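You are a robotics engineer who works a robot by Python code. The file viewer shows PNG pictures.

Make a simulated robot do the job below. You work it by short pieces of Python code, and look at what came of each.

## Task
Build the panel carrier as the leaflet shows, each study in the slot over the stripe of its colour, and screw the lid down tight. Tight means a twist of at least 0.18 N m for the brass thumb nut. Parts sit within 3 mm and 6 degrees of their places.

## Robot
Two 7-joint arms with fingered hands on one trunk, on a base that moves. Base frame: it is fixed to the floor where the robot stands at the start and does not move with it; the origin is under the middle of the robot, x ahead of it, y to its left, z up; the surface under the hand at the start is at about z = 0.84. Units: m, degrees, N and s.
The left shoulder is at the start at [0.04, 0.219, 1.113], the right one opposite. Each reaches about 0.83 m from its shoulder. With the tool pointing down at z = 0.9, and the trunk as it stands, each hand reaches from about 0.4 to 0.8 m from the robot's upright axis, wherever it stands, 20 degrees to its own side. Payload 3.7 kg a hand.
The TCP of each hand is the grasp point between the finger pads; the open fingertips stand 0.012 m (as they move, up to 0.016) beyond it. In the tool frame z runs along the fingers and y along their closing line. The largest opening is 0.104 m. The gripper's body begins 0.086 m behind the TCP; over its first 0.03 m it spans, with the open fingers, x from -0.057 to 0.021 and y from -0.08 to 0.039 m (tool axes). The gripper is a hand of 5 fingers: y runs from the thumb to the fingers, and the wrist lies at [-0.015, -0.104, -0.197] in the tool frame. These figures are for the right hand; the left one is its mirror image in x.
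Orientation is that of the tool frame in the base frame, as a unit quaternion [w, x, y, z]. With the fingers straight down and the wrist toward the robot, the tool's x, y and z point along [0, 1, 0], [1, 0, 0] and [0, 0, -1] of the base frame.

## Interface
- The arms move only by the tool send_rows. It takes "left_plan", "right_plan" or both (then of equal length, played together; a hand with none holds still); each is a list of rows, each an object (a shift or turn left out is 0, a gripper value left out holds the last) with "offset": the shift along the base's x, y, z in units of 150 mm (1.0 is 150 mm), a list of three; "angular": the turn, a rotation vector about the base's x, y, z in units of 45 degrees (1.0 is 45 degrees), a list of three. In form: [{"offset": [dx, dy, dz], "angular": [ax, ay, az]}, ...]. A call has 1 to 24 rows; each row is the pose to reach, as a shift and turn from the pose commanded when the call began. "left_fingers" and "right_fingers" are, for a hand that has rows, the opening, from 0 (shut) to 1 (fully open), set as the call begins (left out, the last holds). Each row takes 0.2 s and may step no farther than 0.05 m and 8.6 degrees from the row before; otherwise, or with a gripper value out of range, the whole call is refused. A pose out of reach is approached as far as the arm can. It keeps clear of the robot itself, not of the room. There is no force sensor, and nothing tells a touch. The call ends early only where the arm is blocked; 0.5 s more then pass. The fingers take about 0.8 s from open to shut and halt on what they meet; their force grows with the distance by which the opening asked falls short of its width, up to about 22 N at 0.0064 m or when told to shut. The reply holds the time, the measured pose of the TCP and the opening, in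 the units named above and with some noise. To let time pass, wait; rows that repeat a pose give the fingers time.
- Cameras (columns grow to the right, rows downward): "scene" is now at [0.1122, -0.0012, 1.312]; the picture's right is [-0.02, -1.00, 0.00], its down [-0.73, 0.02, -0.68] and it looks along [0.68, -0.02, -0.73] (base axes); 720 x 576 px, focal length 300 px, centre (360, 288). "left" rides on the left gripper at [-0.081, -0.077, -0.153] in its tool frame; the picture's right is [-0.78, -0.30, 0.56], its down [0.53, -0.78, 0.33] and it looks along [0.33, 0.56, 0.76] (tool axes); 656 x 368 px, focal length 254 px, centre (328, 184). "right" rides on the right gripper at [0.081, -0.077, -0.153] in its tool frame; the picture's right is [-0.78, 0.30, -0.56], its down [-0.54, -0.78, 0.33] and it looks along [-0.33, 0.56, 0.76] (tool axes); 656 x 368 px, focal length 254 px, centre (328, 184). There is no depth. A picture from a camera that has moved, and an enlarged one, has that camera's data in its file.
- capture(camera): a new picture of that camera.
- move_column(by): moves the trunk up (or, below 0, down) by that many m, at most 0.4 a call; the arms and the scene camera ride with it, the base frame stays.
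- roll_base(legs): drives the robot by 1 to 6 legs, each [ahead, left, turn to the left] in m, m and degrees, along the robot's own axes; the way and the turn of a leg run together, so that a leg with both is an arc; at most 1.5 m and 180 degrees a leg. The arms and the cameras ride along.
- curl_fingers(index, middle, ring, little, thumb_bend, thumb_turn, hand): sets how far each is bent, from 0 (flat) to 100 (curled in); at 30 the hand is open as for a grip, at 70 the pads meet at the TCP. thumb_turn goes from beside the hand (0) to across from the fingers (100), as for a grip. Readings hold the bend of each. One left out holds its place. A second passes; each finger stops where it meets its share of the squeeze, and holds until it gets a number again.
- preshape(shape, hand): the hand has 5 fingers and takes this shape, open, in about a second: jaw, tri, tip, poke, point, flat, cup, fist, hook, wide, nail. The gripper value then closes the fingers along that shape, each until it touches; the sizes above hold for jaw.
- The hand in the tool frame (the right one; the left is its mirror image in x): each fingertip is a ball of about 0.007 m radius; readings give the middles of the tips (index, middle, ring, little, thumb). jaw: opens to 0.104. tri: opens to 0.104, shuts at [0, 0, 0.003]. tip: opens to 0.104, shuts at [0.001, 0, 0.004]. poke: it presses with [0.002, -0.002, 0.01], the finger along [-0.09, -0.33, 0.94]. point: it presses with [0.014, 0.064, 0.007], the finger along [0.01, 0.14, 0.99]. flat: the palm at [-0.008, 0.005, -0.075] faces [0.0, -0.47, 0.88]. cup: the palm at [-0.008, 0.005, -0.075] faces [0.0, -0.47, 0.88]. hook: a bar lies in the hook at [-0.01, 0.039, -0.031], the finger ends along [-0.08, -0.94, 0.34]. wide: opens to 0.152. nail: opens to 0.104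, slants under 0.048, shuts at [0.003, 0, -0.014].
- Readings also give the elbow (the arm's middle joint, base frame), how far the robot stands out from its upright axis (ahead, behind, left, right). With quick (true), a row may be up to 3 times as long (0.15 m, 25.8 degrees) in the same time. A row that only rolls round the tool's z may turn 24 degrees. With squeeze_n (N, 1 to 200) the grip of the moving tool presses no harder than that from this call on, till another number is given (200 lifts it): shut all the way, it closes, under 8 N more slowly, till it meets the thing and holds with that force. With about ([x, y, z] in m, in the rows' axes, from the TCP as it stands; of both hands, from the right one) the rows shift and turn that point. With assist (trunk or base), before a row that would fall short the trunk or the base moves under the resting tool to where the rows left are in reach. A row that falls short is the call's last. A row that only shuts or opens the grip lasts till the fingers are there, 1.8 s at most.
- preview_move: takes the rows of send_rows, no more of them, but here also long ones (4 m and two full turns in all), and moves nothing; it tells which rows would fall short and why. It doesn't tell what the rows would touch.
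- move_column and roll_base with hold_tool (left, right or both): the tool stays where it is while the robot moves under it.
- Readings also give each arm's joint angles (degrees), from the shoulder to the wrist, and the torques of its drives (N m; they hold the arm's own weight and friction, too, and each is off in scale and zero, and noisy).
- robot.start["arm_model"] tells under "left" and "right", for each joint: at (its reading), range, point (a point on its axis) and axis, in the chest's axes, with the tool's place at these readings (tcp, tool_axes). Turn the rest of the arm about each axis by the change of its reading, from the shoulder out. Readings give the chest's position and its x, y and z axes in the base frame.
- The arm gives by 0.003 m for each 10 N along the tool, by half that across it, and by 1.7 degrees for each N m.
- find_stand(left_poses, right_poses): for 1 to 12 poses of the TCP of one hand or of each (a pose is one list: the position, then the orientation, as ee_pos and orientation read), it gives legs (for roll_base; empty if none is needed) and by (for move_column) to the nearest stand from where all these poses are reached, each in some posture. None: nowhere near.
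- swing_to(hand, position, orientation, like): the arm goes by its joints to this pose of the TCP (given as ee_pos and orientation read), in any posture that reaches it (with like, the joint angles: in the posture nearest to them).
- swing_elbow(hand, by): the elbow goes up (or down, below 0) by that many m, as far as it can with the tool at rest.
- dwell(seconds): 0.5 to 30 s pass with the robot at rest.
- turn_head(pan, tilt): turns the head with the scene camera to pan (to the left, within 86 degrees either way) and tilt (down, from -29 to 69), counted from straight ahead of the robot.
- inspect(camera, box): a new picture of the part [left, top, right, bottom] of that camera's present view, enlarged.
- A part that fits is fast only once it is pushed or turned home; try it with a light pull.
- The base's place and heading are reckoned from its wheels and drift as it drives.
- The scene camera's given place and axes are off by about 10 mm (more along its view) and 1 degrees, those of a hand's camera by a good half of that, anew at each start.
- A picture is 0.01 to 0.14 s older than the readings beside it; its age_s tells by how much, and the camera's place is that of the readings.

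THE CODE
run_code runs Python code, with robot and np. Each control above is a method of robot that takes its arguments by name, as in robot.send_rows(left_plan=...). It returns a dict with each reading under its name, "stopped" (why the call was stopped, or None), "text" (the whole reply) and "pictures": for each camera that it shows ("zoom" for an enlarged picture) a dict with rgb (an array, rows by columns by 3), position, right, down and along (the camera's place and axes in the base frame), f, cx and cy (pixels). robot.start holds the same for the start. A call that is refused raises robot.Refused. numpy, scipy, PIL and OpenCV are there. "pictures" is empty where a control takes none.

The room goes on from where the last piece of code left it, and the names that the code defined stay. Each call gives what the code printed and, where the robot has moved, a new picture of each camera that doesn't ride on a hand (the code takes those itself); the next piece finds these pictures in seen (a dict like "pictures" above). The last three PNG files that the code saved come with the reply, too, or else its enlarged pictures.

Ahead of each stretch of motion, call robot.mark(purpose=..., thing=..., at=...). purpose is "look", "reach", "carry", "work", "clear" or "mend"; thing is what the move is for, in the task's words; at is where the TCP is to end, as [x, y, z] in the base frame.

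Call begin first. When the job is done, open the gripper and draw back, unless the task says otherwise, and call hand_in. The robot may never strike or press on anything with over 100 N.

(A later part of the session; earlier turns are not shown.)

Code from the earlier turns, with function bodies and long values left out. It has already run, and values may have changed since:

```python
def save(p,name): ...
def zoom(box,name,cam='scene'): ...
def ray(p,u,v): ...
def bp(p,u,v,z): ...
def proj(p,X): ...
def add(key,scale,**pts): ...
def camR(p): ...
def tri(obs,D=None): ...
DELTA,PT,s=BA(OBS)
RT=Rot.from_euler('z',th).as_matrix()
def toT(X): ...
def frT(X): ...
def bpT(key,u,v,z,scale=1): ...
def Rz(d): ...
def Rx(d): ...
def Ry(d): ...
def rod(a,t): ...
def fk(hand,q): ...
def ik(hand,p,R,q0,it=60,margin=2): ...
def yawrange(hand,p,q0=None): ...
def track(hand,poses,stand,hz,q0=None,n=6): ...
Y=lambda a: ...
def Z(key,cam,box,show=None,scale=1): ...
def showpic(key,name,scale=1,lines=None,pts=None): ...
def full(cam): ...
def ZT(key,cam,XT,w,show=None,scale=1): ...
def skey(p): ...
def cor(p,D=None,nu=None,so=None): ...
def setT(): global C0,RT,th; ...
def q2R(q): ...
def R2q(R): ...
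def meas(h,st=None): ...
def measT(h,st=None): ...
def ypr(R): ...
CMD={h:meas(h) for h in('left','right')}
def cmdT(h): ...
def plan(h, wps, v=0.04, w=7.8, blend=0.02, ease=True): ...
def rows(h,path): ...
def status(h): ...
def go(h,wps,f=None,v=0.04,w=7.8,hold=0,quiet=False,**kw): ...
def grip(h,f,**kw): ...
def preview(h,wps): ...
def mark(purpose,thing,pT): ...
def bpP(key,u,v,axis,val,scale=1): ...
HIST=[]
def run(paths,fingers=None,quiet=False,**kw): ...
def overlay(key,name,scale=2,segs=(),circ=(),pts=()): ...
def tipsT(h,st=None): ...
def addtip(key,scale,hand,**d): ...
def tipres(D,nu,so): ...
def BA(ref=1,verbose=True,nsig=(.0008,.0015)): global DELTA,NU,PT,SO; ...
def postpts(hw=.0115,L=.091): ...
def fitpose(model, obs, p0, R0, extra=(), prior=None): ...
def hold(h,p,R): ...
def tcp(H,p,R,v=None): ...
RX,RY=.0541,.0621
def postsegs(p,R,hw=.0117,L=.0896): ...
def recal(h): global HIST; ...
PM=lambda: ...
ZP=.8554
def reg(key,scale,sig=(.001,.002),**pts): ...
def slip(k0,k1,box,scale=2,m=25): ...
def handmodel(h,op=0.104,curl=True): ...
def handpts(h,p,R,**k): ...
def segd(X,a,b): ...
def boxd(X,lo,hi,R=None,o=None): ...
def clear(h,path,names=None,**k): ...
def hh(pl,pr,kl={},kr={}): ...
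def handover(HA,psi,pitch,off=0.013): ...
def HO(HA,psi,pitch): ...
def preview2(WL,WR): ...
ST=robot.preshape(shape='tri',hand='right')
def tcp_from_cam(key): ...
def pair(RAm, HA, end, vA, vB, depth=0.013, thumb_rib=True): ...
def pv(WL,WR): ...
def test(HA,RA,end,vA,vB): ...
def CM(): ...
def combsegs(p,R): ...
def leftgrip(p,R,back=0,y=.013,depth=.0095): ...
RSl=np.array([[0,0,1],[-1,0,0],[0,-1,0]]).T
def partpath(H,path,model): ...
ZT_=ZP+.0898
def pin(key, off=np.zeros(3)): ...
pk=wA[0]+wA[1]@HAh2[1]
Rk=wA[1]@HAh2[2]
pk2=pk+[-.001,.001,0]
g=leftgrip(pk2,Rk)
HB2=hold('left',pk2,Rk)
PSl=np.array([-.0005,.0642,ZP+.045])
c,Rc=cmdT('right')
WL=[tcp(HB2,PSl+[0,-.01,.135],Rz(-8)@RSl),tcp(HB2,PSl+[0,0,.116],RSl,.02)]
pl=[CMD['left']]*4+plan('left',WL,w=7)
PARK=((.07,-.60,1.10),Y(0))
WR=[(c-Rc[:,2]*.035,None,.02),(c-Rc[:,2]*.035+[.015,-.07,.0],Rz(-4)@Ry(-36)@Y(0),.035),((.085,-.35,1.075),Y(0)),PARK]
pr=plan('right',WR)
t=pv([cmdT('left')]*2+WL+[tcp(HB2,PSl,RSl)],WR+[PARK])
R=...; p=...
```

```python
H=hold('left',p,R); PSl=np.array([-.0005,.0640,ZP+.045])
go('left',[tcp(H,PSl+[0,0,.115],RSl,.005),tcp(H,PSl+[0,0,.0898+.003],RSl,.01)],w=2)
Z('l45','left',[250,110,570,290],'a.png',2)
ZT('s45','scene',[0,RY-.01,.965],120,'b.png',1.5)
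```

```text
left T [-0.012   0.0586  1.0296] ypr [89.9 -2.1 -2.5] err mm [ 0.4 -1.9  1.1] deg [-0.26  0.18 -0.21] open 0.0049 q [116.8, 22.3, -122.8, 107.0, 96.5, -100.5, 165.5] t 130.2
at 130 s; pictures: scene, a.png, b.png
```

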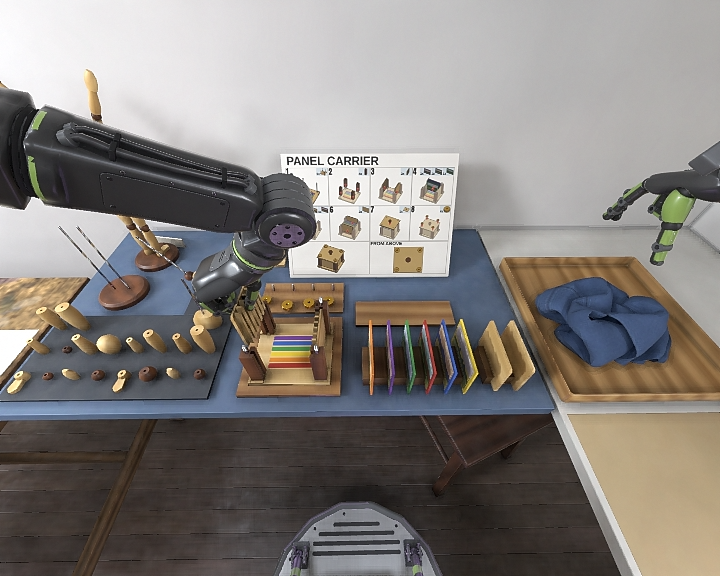

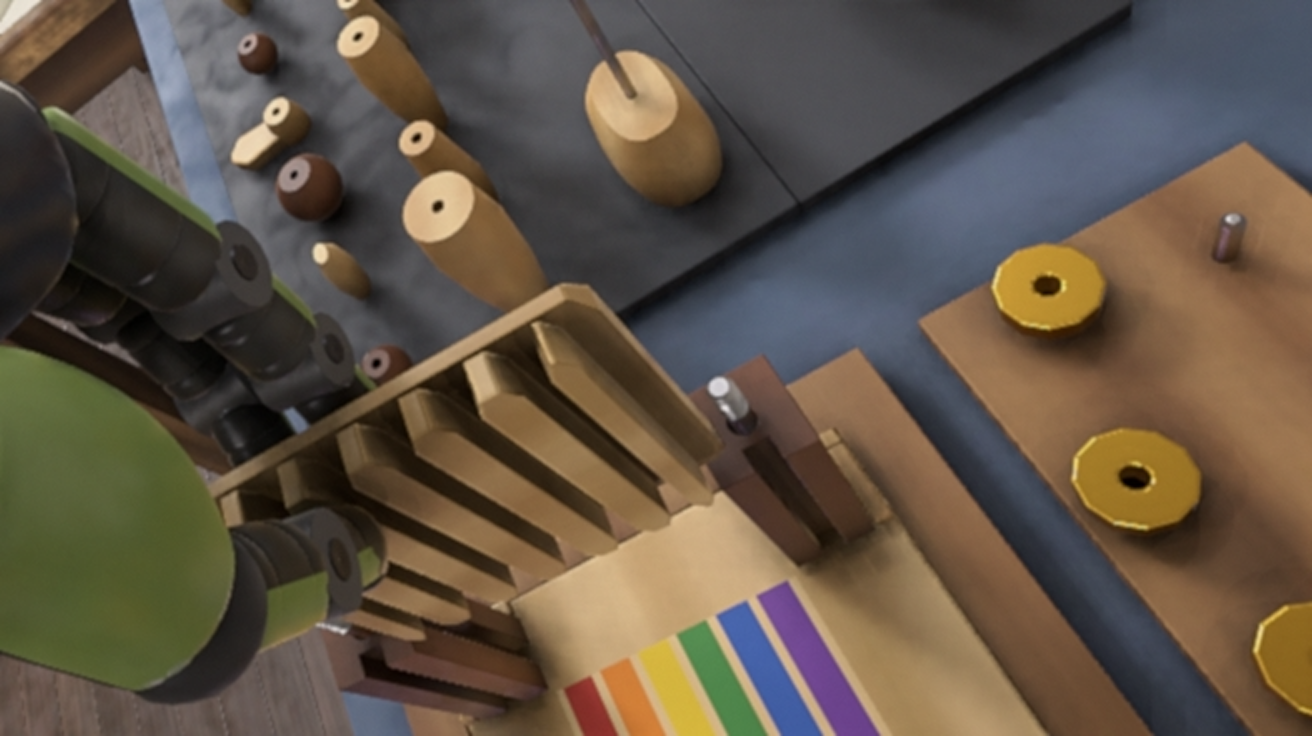

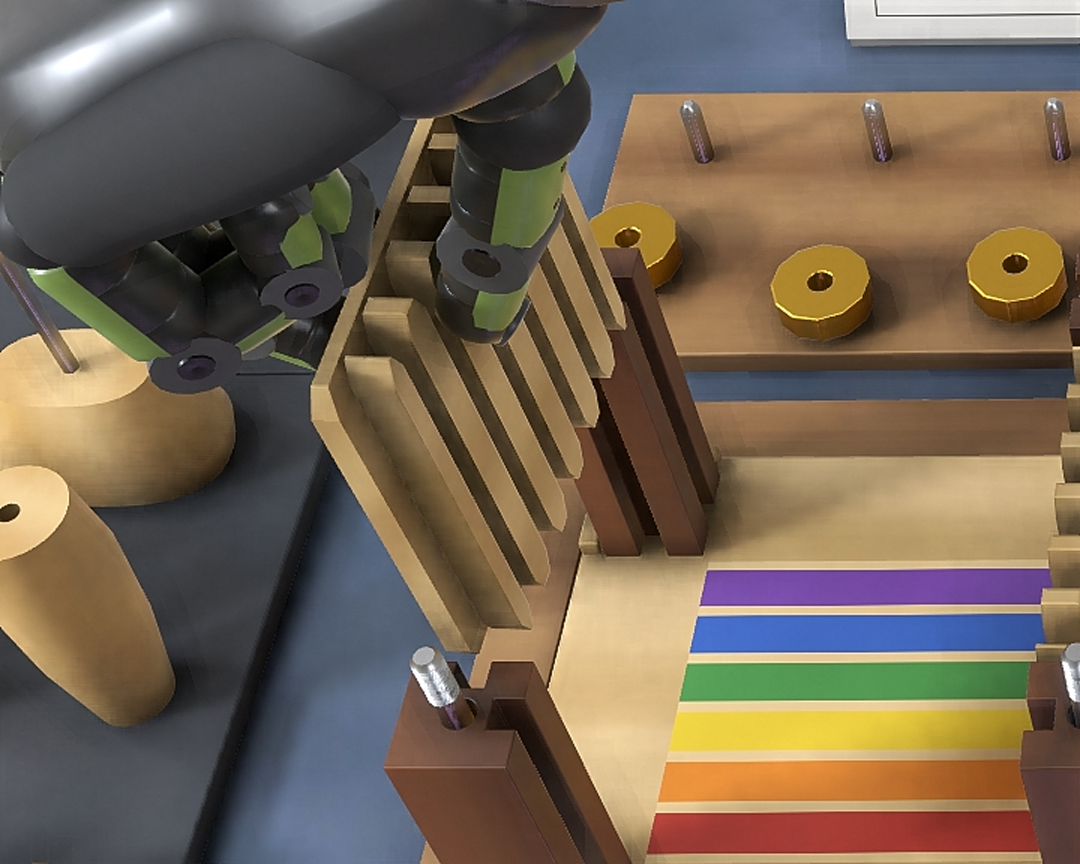

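```python
print(ST['left_fingertips'])
reg('l45',2,pFL=(788,582),rNL=(564,688),tBL=(719,386))
reg('s45',1.5,pFL=(707,570),tFL=(424,655),rNL=(648,853))
p,R=fitpose(CM,{'l45':(2,dict(r7f=(554,361),r6f=(487,396),r5f=(423,432),r4f=(359,469),r7n=(711,501),r6n=(665,525),r5n=(612,550),r4n=(560,574),r3n=(513,598),r2n=(465,621),r1n=(423,639))),
 's45':(1.5,dict(r1f=(390,358),r2f=(408,299),r1n=(530,628),r2n=(546,583),r3n=(563,529),r4n=(579,476),r5n=(595,426),r6n=(610,376),r7n=(624,329),kFL=(320,387),kFLs=(332,422),kFLb=(312,422),kNLs=(472,652),kNLb=(448,650)))},PSl+[0,0,.093],RSl)
print([p+R@CM()[n] for n in('kNL','kNR')])
overlay('l45','a.png',2,segs=combsegs(p,R));overlay('s45','b.png',1.5,segs=combsegs(p,R))
```

```text
[[-0.0099, 0.0076, 0.0048], [0.0087, 0.0095, 0.0043], [0.0251, -0.0041, -0.0645], [0.0369, -0.0061, -0.0694], [0.0005, -0.0134, 0.0029]]
reg l45 [-0.4 -0.5  0.1  0.6 -0.5 -0.6] res [ 0.2 -1.2 -0.2  0.3 -0.   0.1]
reg s45 [ 0.4  0.9  0.2 -0.6 -0.5  0.2] res [-0.  -0.3  0.6  0.3 -0.7  0. ]
fit p [0.0011 0.0628 0.9927] rot xyz deg vs nominal [-1.25 -0.45 -2.41] extra [] sd mm [0.09 0.08 0.16] deg [0.09 0.09 0.14]
 res [ 0.3 -0.4  1.9 -0.2  0.3  0.3  0.5 -0.6 -0.8  1.5 -2.   1.  -1.3  0.7 -0.1  0.5 -0.6 -0.1  0.2 -0.6  0.8  0.1 -0.2  1.7  0.9  5.7  1.5  1.1  1.
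 -2.5  0.5 -2.4  0.3 -2.  -0.2 -2.4 -0.3 -1.9 -1.   0.5 -0.9  0.   4.4 -0.3 -1.1 -0.5 -1.2  0.7 -1.9  1.7]
[array([-0.0423,  0.0611,  0.9477]), array([0.045 , 0.0575, 0.9485])]
at 130 s; pictures: a.png, b.png
```

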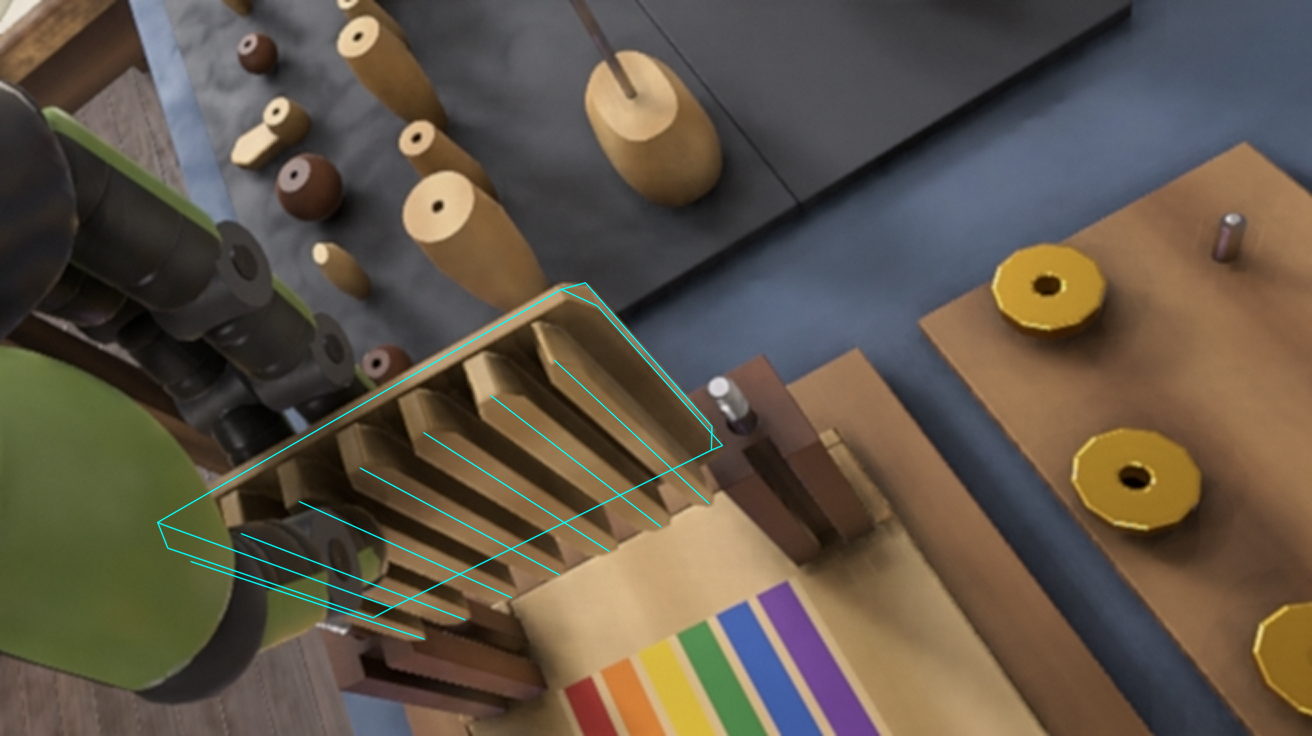

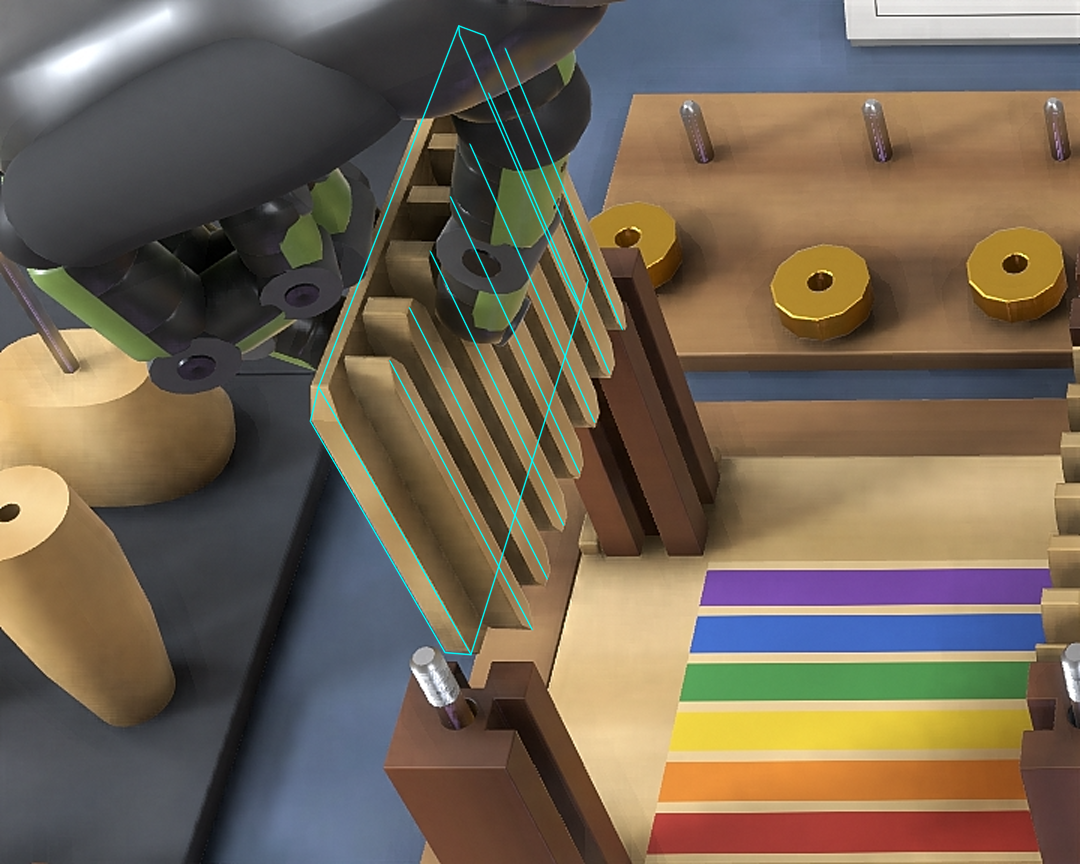

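```python
H=hold('left',p,R)
go('left',[tcp(H,PSl+[0,0,.0915],RSl,.003)],w=1.3)
Z('l46','left',[250,110,570,290],'a.png',2)
d,sc=slip('l45','l46',(520,270,640,400))
if d<2.5:
    go('left',[tcp(H,PSl+[0,0,.075],RSl,.004)])
    Z('l47','left',[250,110,570,290],'a.png',2); slip('l46','l47',(520,270,640,400))
ZT('s47','scene',[0,RY-.01,.965],120,'b.png',1.5)
```

```text
left T [-0.0131  0.0599  1.0296] ypr [92.2 -3.8 -2.3] err mm [ 0.4 -0.4  1.9] deg [ 0.21 -0.1  -0.24] open 0.0047 q [116.2, 20.8, -123.2, 105.3, 97.8, -101.9, 167.4] t 131.3
slip px [ 0 -2] score 0.95
left T [-0.0143  0.06    1.0115] ypr [92.3 -3.8 -2.3] err mm [-0.7 -0.3  0.3] deg [ 0.2  -0.1  -0.13] open 0.0047 q [114.2, 20.4, -123.9, 105.4, 96.5, -100.7, 168.6] t 132.7
slip px [0 0] score 0.97
at 133 s; pictures: scene, a.png, b.png
```

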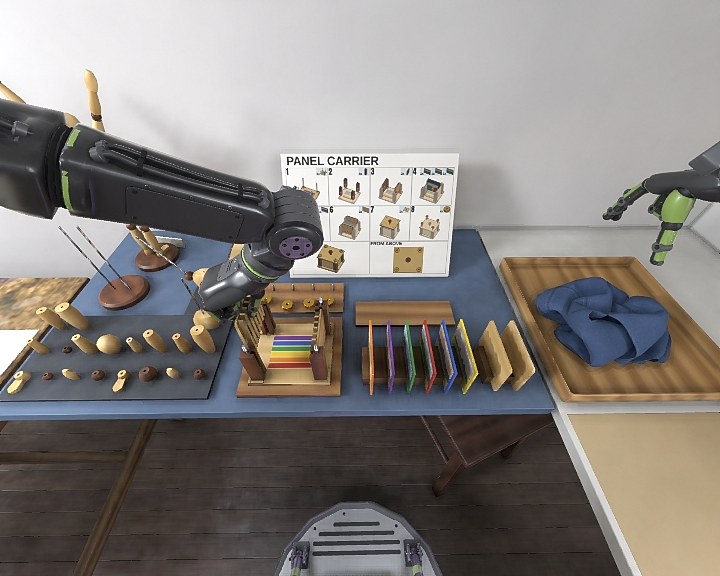

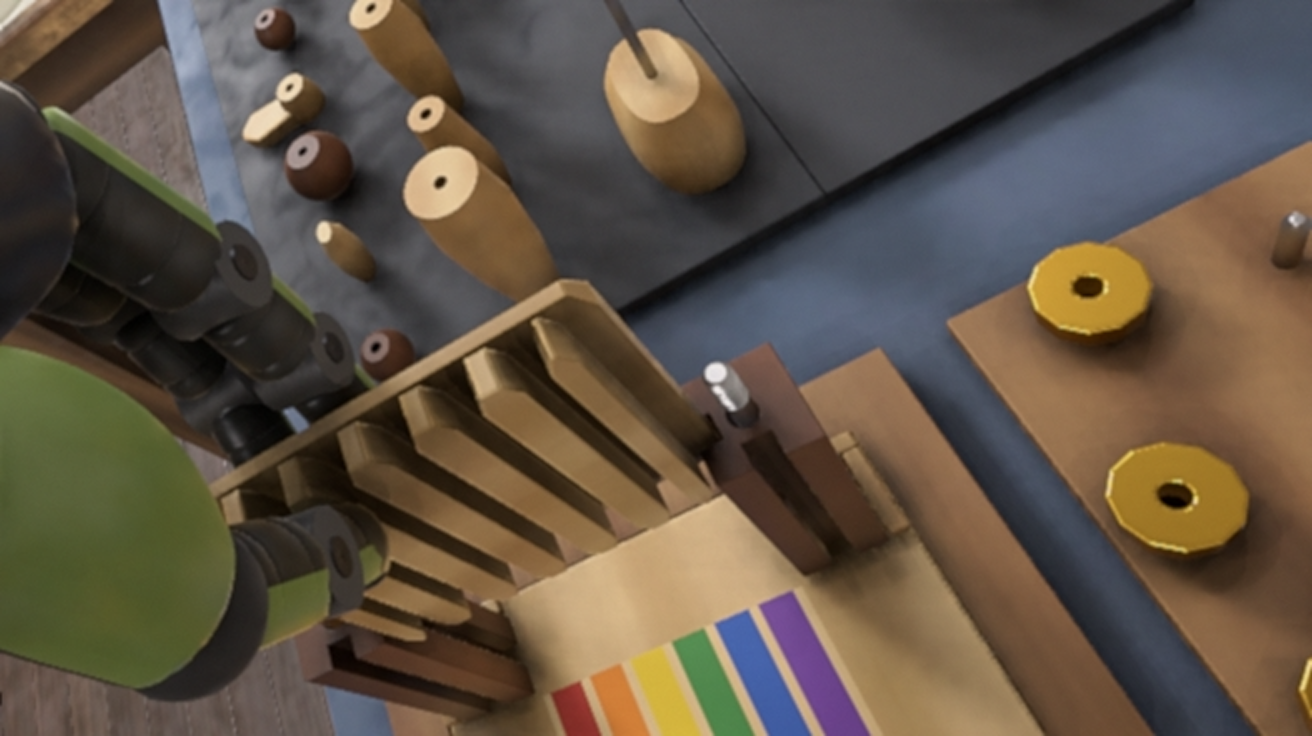

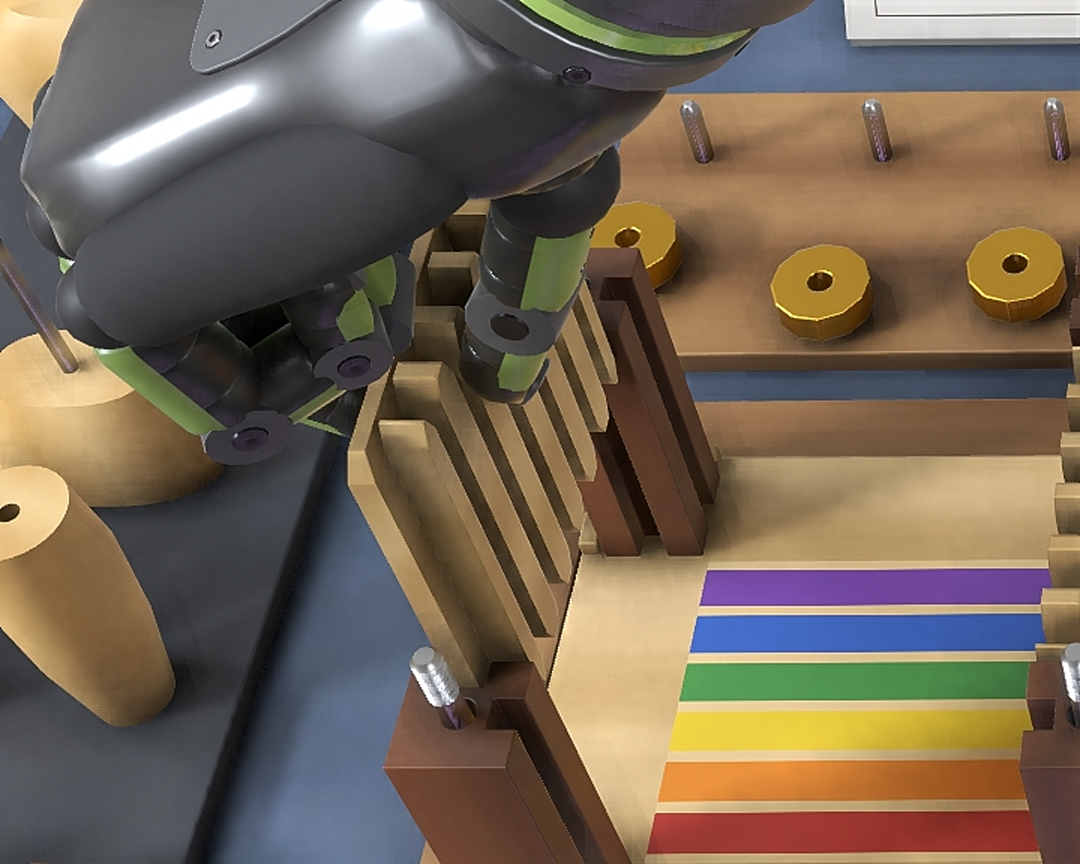

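```python
STU={k:(toT(PT[k+'F'])+toT(PT[k+'N']))/2 for k in 'opgrby'}; print(STU,[round(float(np.linalg.norm(PT[k+'F']-PT[k+'N'])),4) for k in STU],[round(float(PT[k+'N'][2]-PT[k+'B'][2]),4) for k in STU])
W=[tcp(H,PSl+[0,0,.012],RSl,.014),tcp(H,PSl+[0,0,.0005],RSl,.005)]
t=pv(W,None); print(t)
if t.startswith('every'):
    go('left',W)
    Z('l48','left',[250,110,570,290],'a.png',2); slip('l47','l48',(400,300,560,440))
```

```text
{'o': array([-0.0351, -0.1601,  0.9349]), 'p': array([-0.0353, -0.1963,  0.935 ]), 'g': array([-0.0353, -0.232 ,  0.9348]), 'r': array([-0.0353, -0.2679,  0.935 ]), 'b': array([-0.0355, -0.3036,  0.935 ]), 'y': array([-0.0352, -0.3398,  0.935 ])} [0.1141, 0.1143, 0.1139, 0.1142, 0.1141, 0.1139] [0.0861, 0.0858, 0.0857, 0.0856, 0.0863, 0.0855]
every row is in reach
left T [-0.0131  0.0585  0.9378] ypr [92.2 -3.8 -2.3] err mm [ 0.4 -1.9  1.1] deg [ 0.21 -0.1  -0.24] open 0.0047 q [105.7, 17.7, -128.2, 102.7, 90.5, -94.8, 172.5] t 134.6
slip px [ 1 -3] score 0.90
at 135 s; pictures: scene, a.png
```

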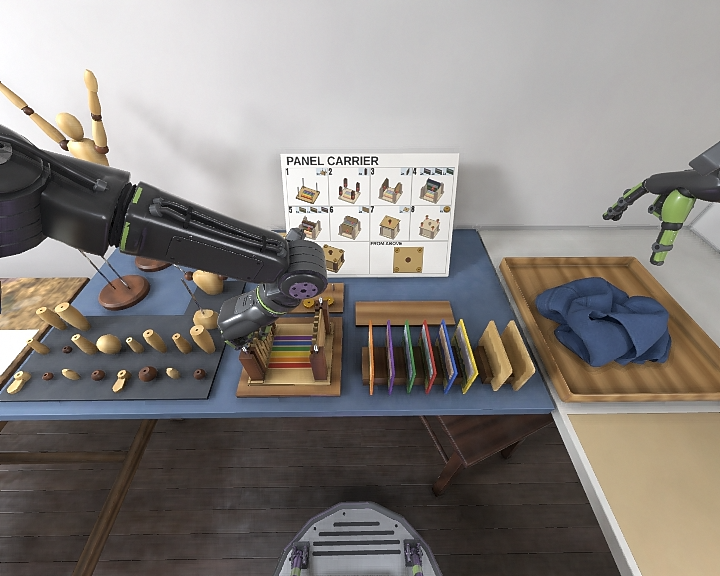

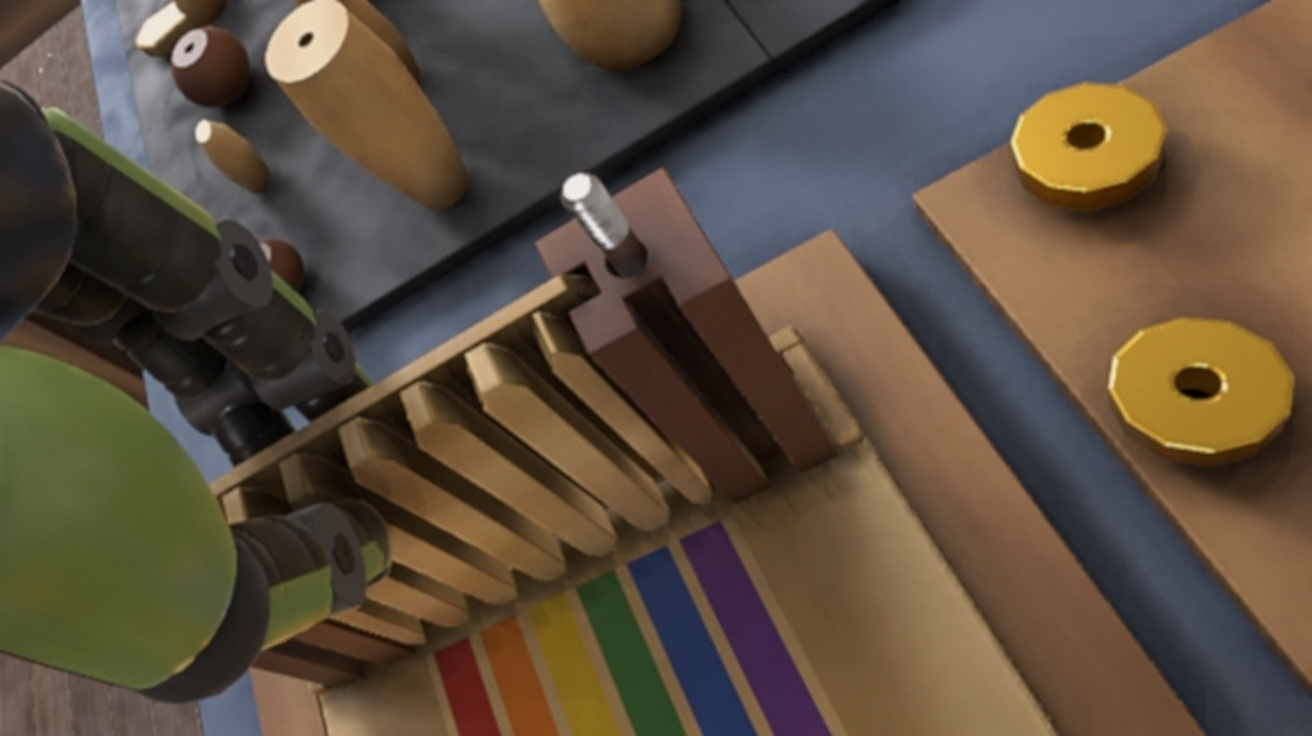

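```python
mark('clear','slotted side (comb)',[-.013,.06,.995])
grip('left',.3)
L=[x for x in HIST if x[0]=='left' and abs(x[1][2])<.003][-25:]; e=np.mean([x[1] for x in L],0); print('bias',RT.T@e*1000); CMD['left']=(CMD['left'][0]+e*.7,CMD['left'][1]); HIST=[]
c,_=cmdT('left')
def pickpose(k): return STU[k]+[-.006,0,-.003]
g=pickpose('p')
W=[(c+[0,0,.055],None,.025),((-.02,-.06,1.01),Y(0)),(g+[0,0,.04],Y(-90)),(g,Y(-90),.015)]
clear('left',plan('left',W),op=.03)
mark('reach','purple study',g)
go('left',W,f=.24)
Z('l49','left',[250,110,570,290],'a.png',2)
ZT('s49','scene',[0,-.08,.91],200,'b.png',1.5)
```

```text
left T [-0.0132  0.0585  0.9381] ypr [92.3 -3.8 -2.3] err mm [ 0.3 -1.8  1.4] deg [ 0.2  -0.1  -0.13] open 0.0318 q [105.7, 17.7, -128.2, 102.7, 90.5, -94.8, 172.6] t 136.1
bias [-0.0678 -0.8884  0.5775]
{'mrod': (172, 0), 'leaf': (255, 0), 'rods': (10, 0), 'posts': (10, 0), 'studies': (-18, 29), 'walls': (150, 29), 'mann': (70, 0), 'table': (79, 29)} of 30
left T [-0.0428 -0.1968  0.9362] ypr [-89.7  -0.3  -0.2] err mm [-1.5 -0.6  4.2] deg [-0.33  0.16  0.28] open 0.0274 q [97.7, 17.2, -115.7, 98.4, 108.0, -29.7, -20.8] t 143.1
at 143 s; pictures: scene, a.png, b.png
```

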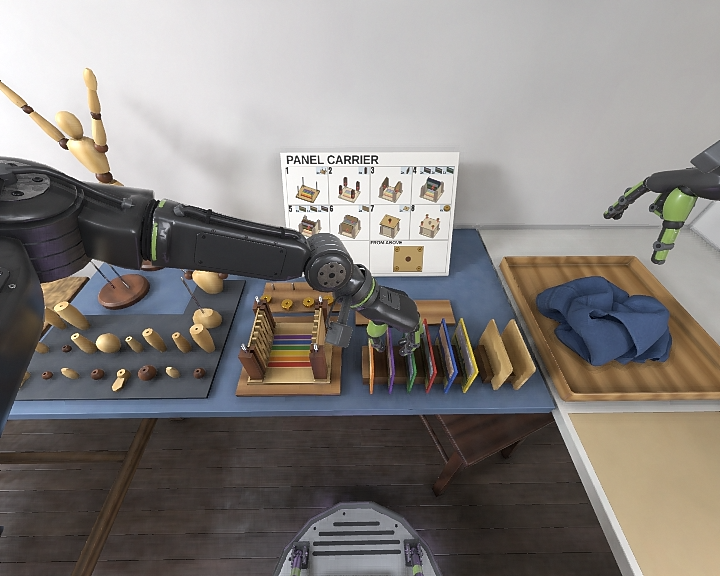

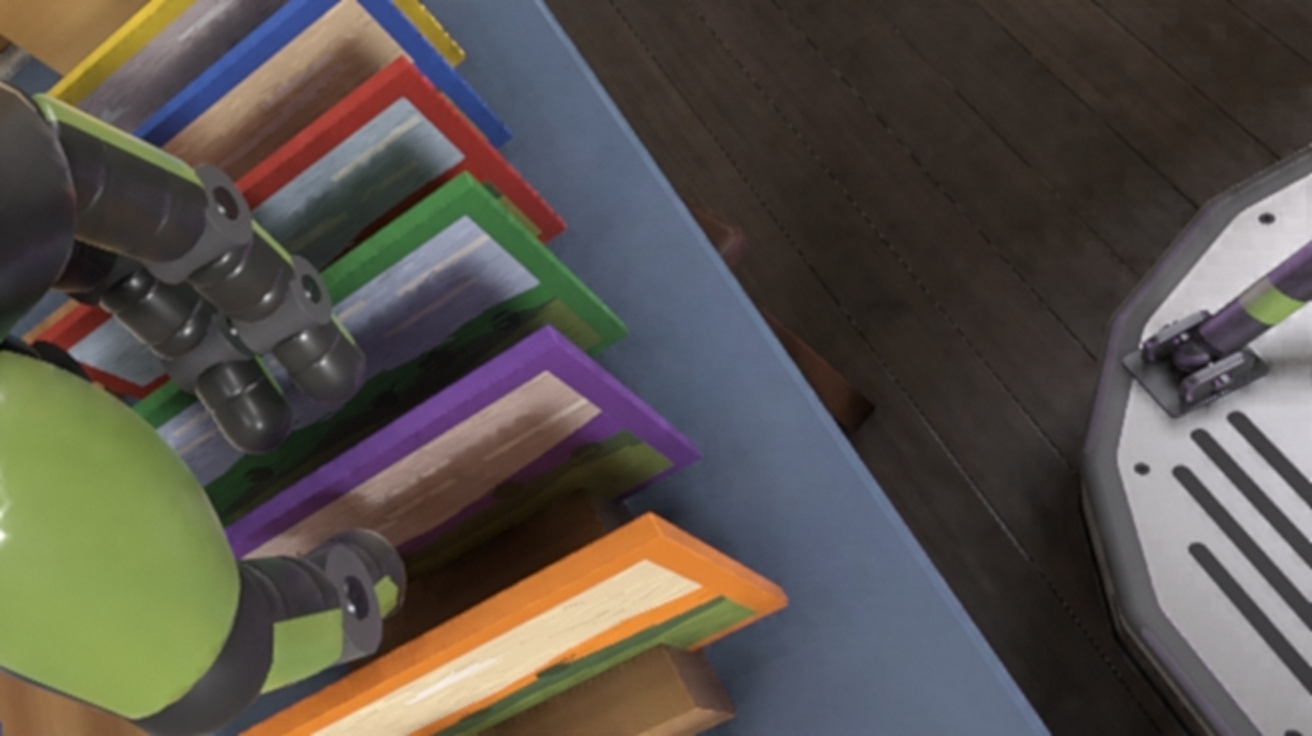

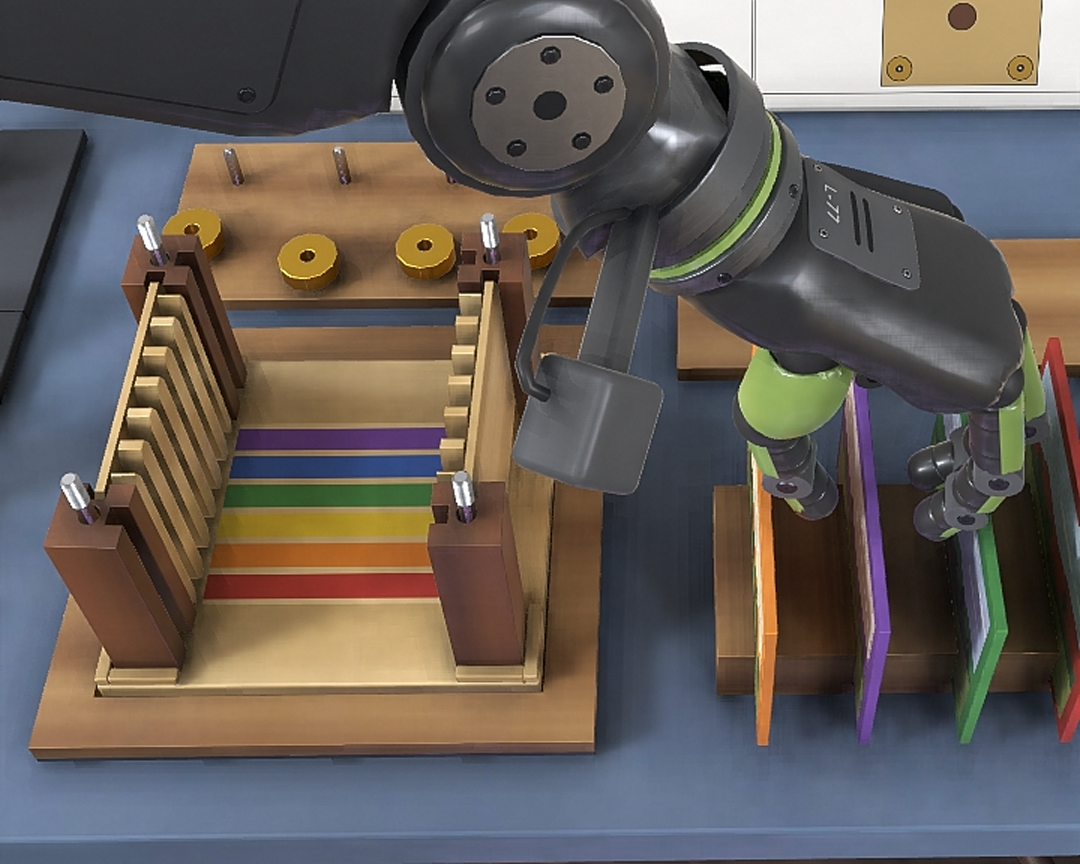

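```python
run({'left':[(frT(g+[0,0,.005]),RT@Y(-90))]*3+[(frT(g+[0,0,.0025]),RT@Y(-90)),(frT(g),RT@Y(-90))]},{'left':.11})
print(ST['left_fingertips'])
grip('left',0,squeeze_n=14); print(ST['left_fingertips'])
Z('l50','left',[250,110,570,290],'a.png',2)
ZT('s50','scene',[-.03,-.2,.93],120,'b.png',1.5)
```

```text
left T [-0.0424 -0.1959  0.9314] ypr [-89.9   0.4  -0.4] err mm [-1.1  0.4 -0.6] deg [0.4  0.41 0.15] open 0.0097 q [97.2, 17.0, -115.9, 98.2, 107.7, -30.0, -20.7] t 144.6
[[-0.0086, 0.0125, 0.0048], [0.0093, 0.013, 0.0041], [0.0247, -0.0069, -0.0561], [0.0371, -0.0083, -0.0617], [0.0003, -0.0145, 0.0021]]
left T [-0.0425 -0.1962  0.9316] ypr [-89.9   0.3  -0.3] err mm [-1.2  0.1 -0.4] deg [0.27 0.31 0.15] open 0.0 q [97.2, 17.0, -115.8, 98.2, 107.6, -30.0, -20.6] t 145.9
[[-0.0085, 0.0048, 0.0049], [0.0095, 0.0067, 0.004], [0.0241, -0.0068, -0.0615], [0.036, -0.0087, -0.0679], [0.0003, -0.0076, 0.0035]]
at 146 s; pictures: scene, a.png, b.png
```

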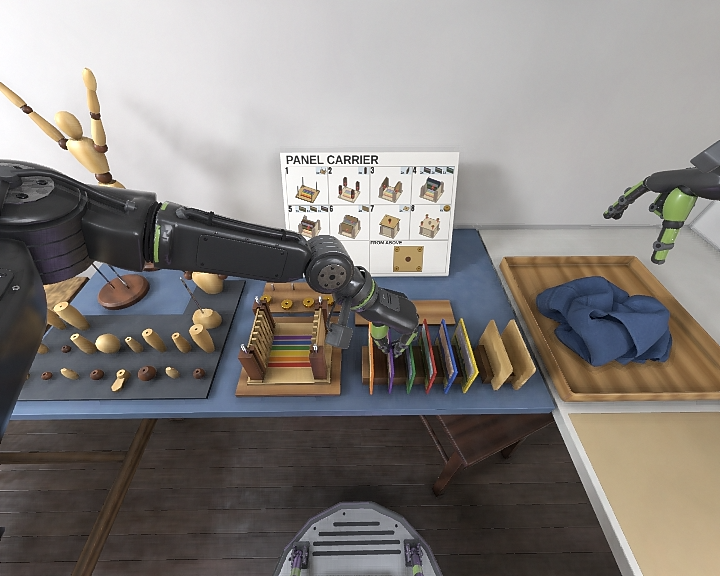

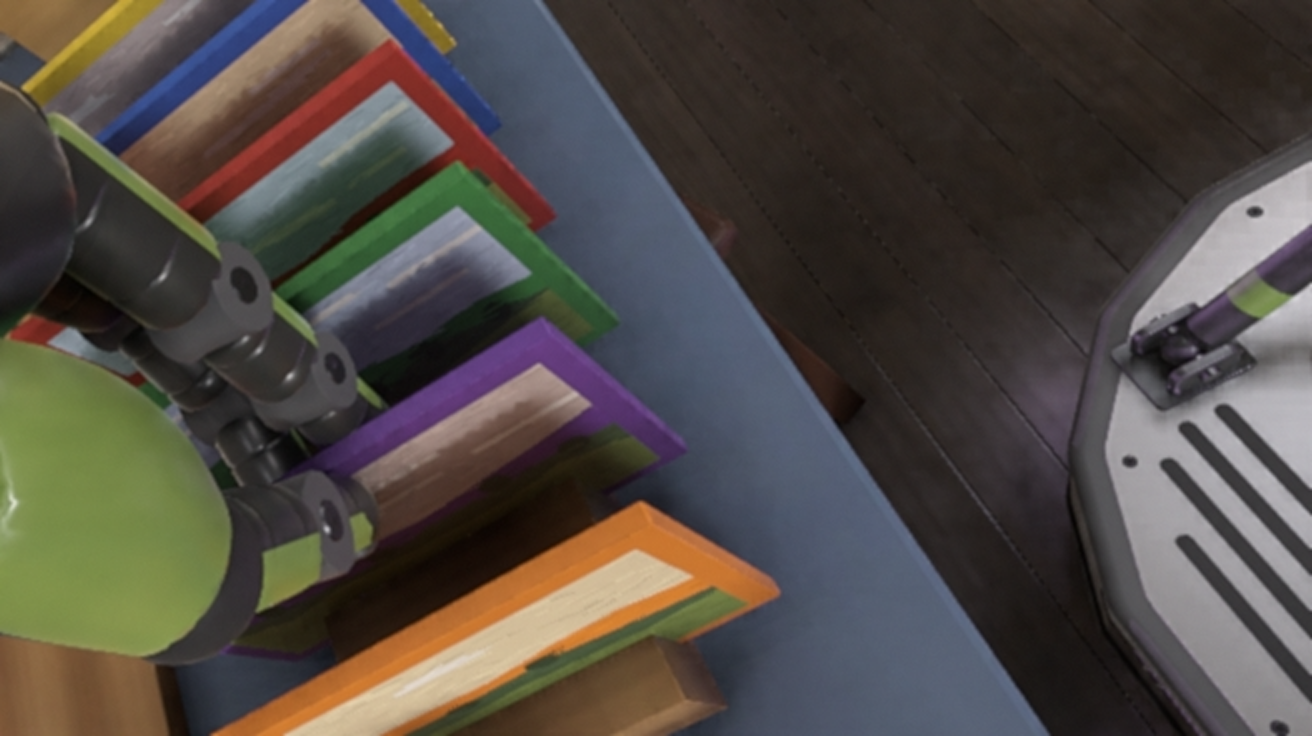

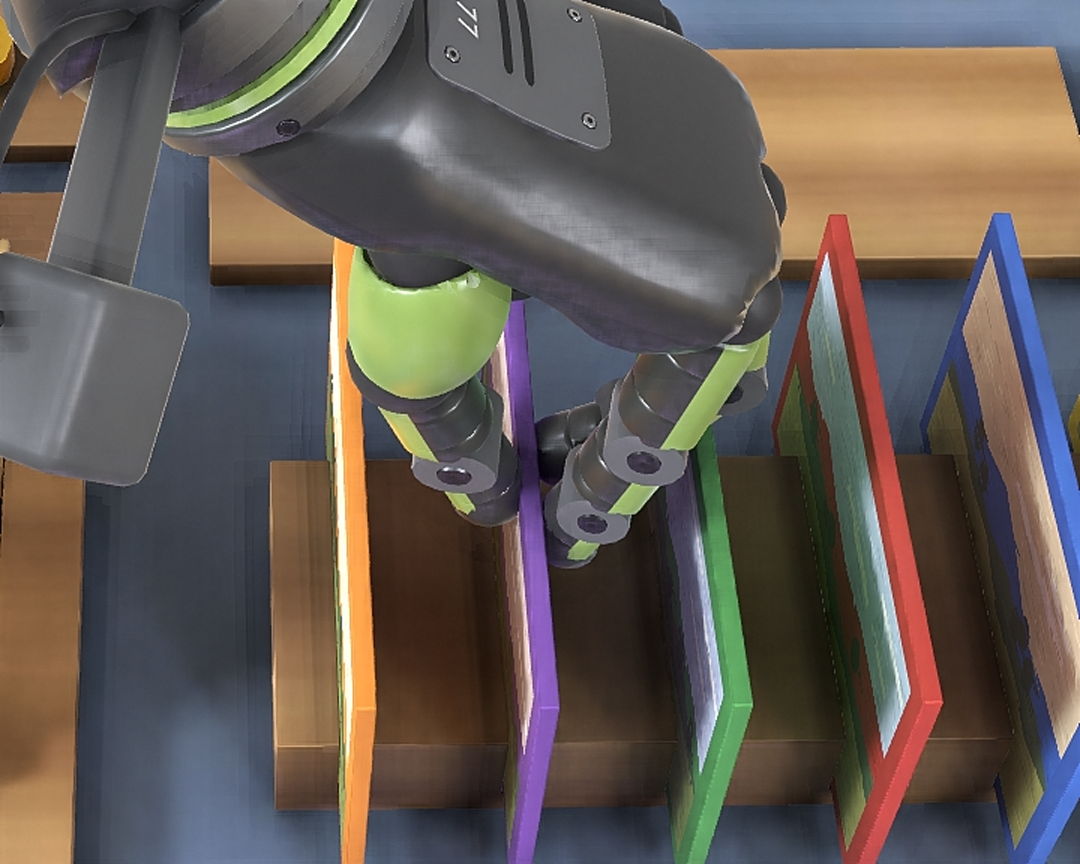

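```python
SL,SH,STH=.1141,.086,.0047
def SM():
    d={}
    for n,(y,z) in dict(TL=(1,1),TR=(-1,1),BL=(1,0),BR=(-1,0)).items():
        d[n]=np.array([-STH/2,y*SL/2,z*SH]); d[n+'b']=np.array([STH/2,y*SL/2,z*SH])
    return d
SLOT={k:x-.0005 for k,x in zip('pbgyor',(.0325,.0195,.0065,-.0065,-.0195,-.0325))}
NAME=dict(p='purple',b='blue',g='green',y='yellow',o='orange',r='red')
ZC=ZP+.09
def carry(k,H):
    c,_=cmdT('left'); tg=np.array([SLOT[k],0,0])
    mark('carry',NAME[k]+' study',tcp(H,tg+[0,0,ZP+.016],np.eye(3))[0])
    W=[(c+[0,0,.035],None,.02),(c+[0,0,.097],None),(c+[.005,.03,.128],Y(-72)),tcp(H,tg+[0,0,.976],np.eye(3)),tcp(H,tg+[0,0,ZC+.005],np.eye(3),.016)]
    go('left',W); print(ST['left_fingertips'])
def looks(k,tag):
    Z('l'+tag,'left',[250,110,570,290],'a.png',2)
    ZT('s'+tag,'scene',[SLOT[k]*.5,0,.975],130,'b.png',1.5)
H0=hold('left',STU['p']-[0,0,SH],Rz(-90)); print(H0)
carry('p',H0); looks('p','51')
```

```text
('left', array([0.006, 0.   , 0.083]), array([[-0.,  1.,  0.],
       [ 1.,  0.,  0.],
       [ 0.,  0., -1.]]))
left T [ 0.0309 -0.0047  1.0328] ypr [-0.1  0.3  0.2] err mm [-1.1  1.3 -0.6] deg [ 0.2   0.3  -0.07] open 0.0 q [120.7, 35.3, -124.3, 119.4, 64.4, -60.7, 92.4] t 150.0
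[[-0.0092, 0.0048, 0.005], [0.0095, 0.0067, 0.004], [0.0245, -0.0051, -0.0659], [0.0368, -0.0049, -0.0713], [0.0003, -0.0076, 0.0035]]
at 150 s; pictures: scene, a.png, b.png
```

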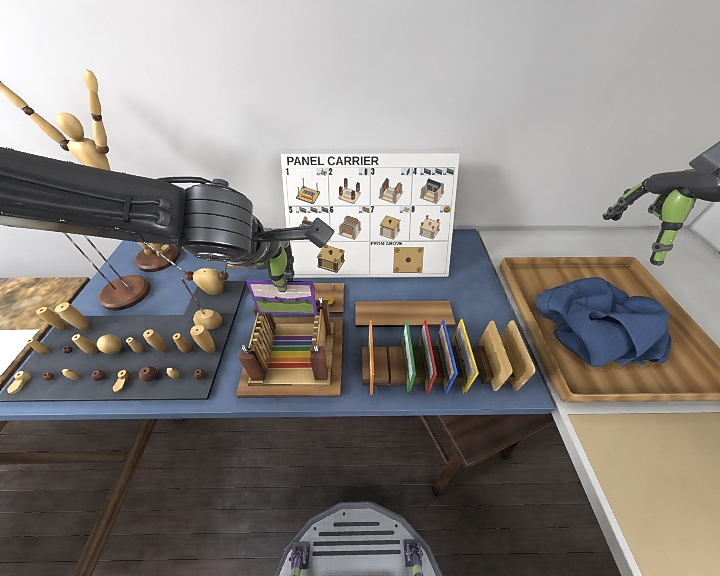

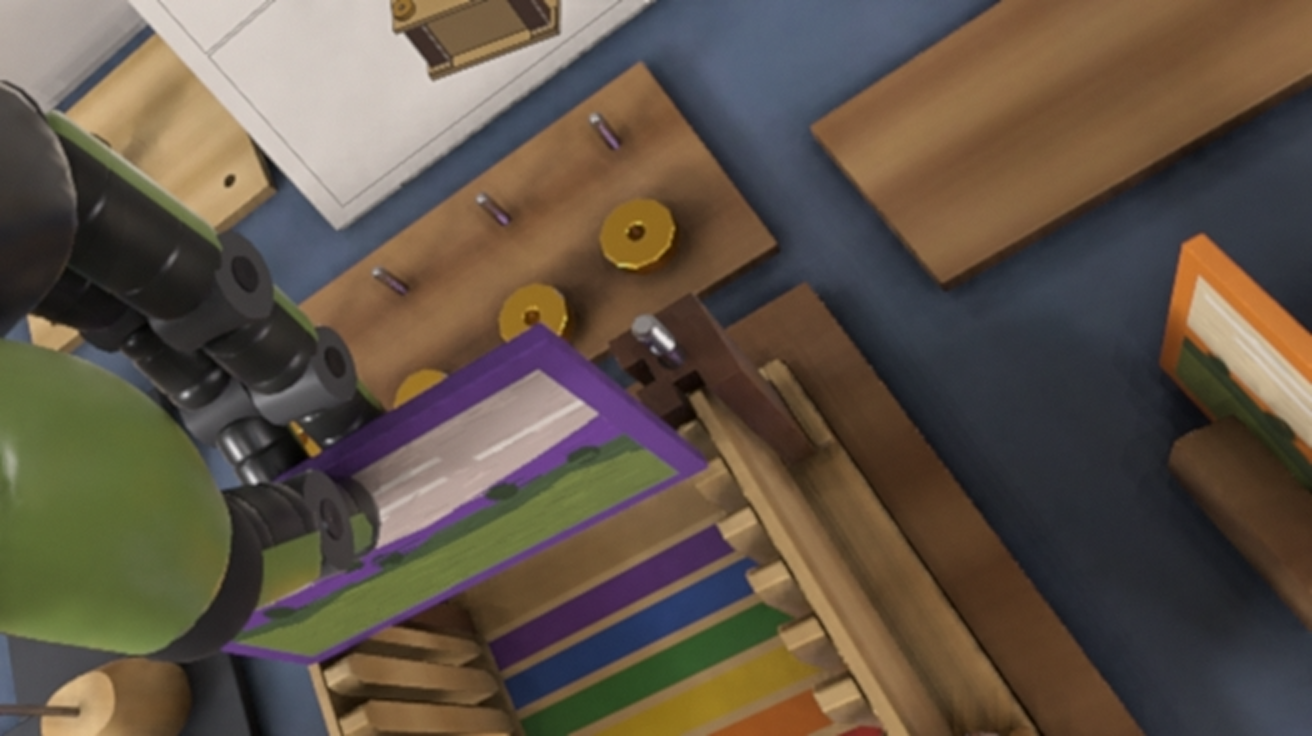

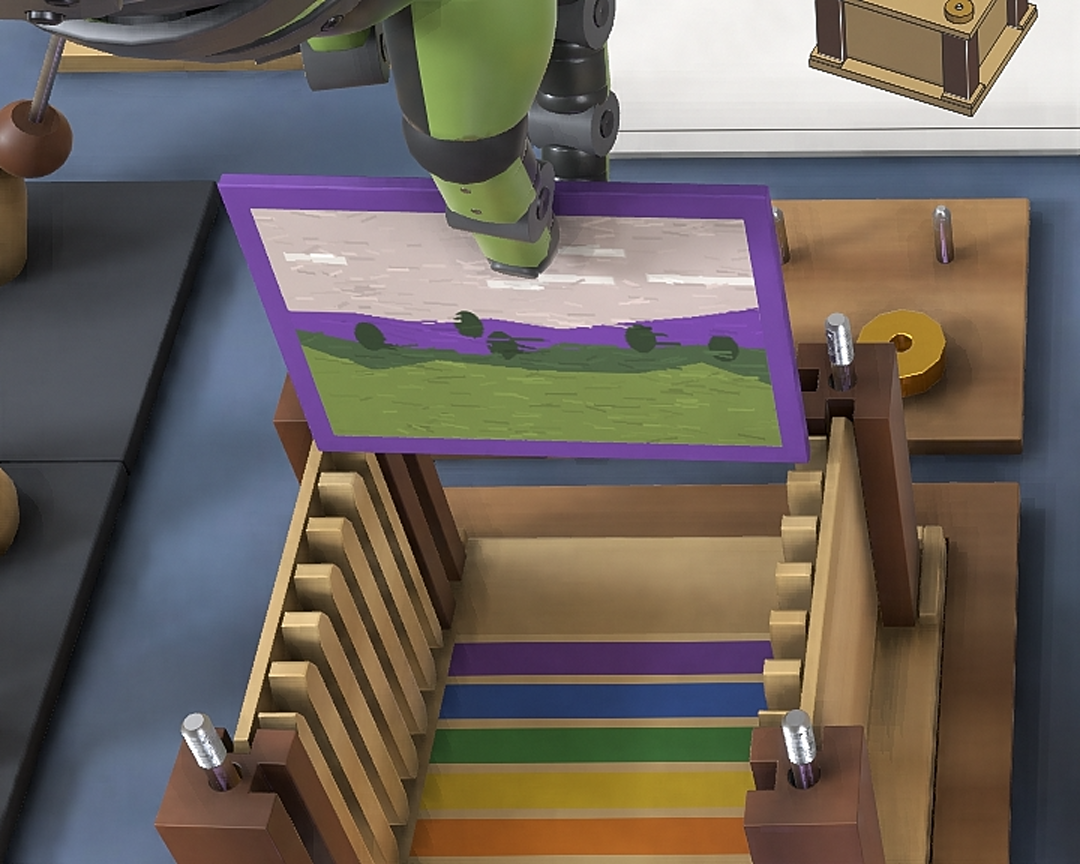

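```python
reg('s51',1.5,tFL=(195,720),tFR=(796,717),tBR=(838,320),pFL=(455,645))
reg('l51',2,tBR=(643,325),pFL=(490,645),n4=(636,232),n3=(532,317))
p,R=fitpose(SM,{'s51':(1.5,dict(TLb=(221,174),TL=(219,188),TRb=(767,185),TR=(768,199),BL=(319,450),BR=(807,462))),'l51':(2,dict(TRb=(537,323),BR=(706,467),BL=(307,664)))},np.array([SLOT['p'],0,ZC+.005]),np.eye(3))
print([p+R@SM()[n] for n in('BL','BR')])
for uv in[(788,477),(782,522),(776,568),(770,616),(764,666),(352,477),(342,522),(330,569),(318,617),(307,666),(815,568),(297,569)]: print(bpT('s51',*uv,ZC,1.5),end=' ')
print()
for uv in[(700,490),(724,533),(752,582),(783,638),(818,700),(335,680),(348,730)]: print(bpT('l51',*uv,ZC,2),end=' ')
```

```text
reg s51 [ 0.1  1.3 -0.1  1.3 -0.9 -2.7] res [ 0.1  0.5  0.4  0.3 -0.9 -0.2 -0.  -1.3]
reg l51 [ 0.5  0.3 -0.2  1.9  0.   0.3] res [ 0.3  1.  -0.2 -0.2  0.1 -0.3 -0.2 -0.2]
fit p [0.0286 0.001  0.9513] rot xyz deg vs nominal [-0.18  1.61 -2.14] extra [] sd mm [0.36 0.21 0.52] deg [0.13 0.21 0.16]
 res [ 3.1 -0.7  0.2  0.5  0.2 -0.7 -2.6  0.6 -0.  -0.3 -0.7 -1.2  0.4  0.2 -0.3  0.3  2.3  1.8]
[array([0.0284, 0.0581, 0.9511]), array([ 0.0241, -0.0559,  0.9516])]
[ 0.0239 -0.0511  0.9454] [ 0.011  -0.0509  0.9454] [-0.0019 -0.0507  0.9454] [-0.0149 -0.0506  0.9454] [-0.028  -0.0505  0.9454] [0.0246 0.051  0.9454] [0.0117 0.0506 0.9454] [-0.0014  0.0506  0.9454] [-0.0144  0.0505  0.9454] [-0.0272  0.0501  0.9454] [-0.0019 -0.0596  0.9454] [-0.0014  0.058   0.9454] 
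[ 0.0221 -0.0515  0.9454] [ 0.0112 -0.0512  0.9454] [-0.0006 -0.0511  0.9454] [-0.0132 -0.0508  0.9454] [-0.0264 -0.0506  0.9454] [0.0243 0.0559 0.9454] [0.0115 0.0567 0.9454]
at 150 s; pictures: none, as the robot has not moved
```

```python
SLOT={k:x-.0013 for k,x in zip('pbgyor',(.0325,.0195,.0065,-.0065,-.0195,-.0325))}; YC=-.0005; I3=np.eye(3)
def engage(k,p,R,tag0,tag1):
    global H
    H=hold('left',p,R); tg=np.array([SLOT[k],YC,0])
    go('left',[tcp(H,tg+[0,0,ZC+.002],I3,.003),tcp(H,tg+[0,0,ZC-.014],I3,.004)],w=1.3)
    Z('l'+tag1,'left',[250,110,570,290],'a.png',2)
    d,sc=slip('l'+tag0,'l'+tag1,(520,350,660,470)); return d
d=engage('p',p,R,'51','52')
ZT('s52','scene',[.015,0,.975],130,'b.png',1.5)
```

```text
left T [ 0.0338 -0.0048  1.0158] ypr [ 2.1 -1.8 -0.3] err mm [1.2 2.9 2.2] deg [-0.42 -0.16 -0.01] open 0.0 q [117.5, 34.4, -124.8, 120.3, 57.9, -62.4, 99.2] t 151.8
slip px [-2 -3] score 0.56
at 152 s; pictures: scene, a.png, b.png
```

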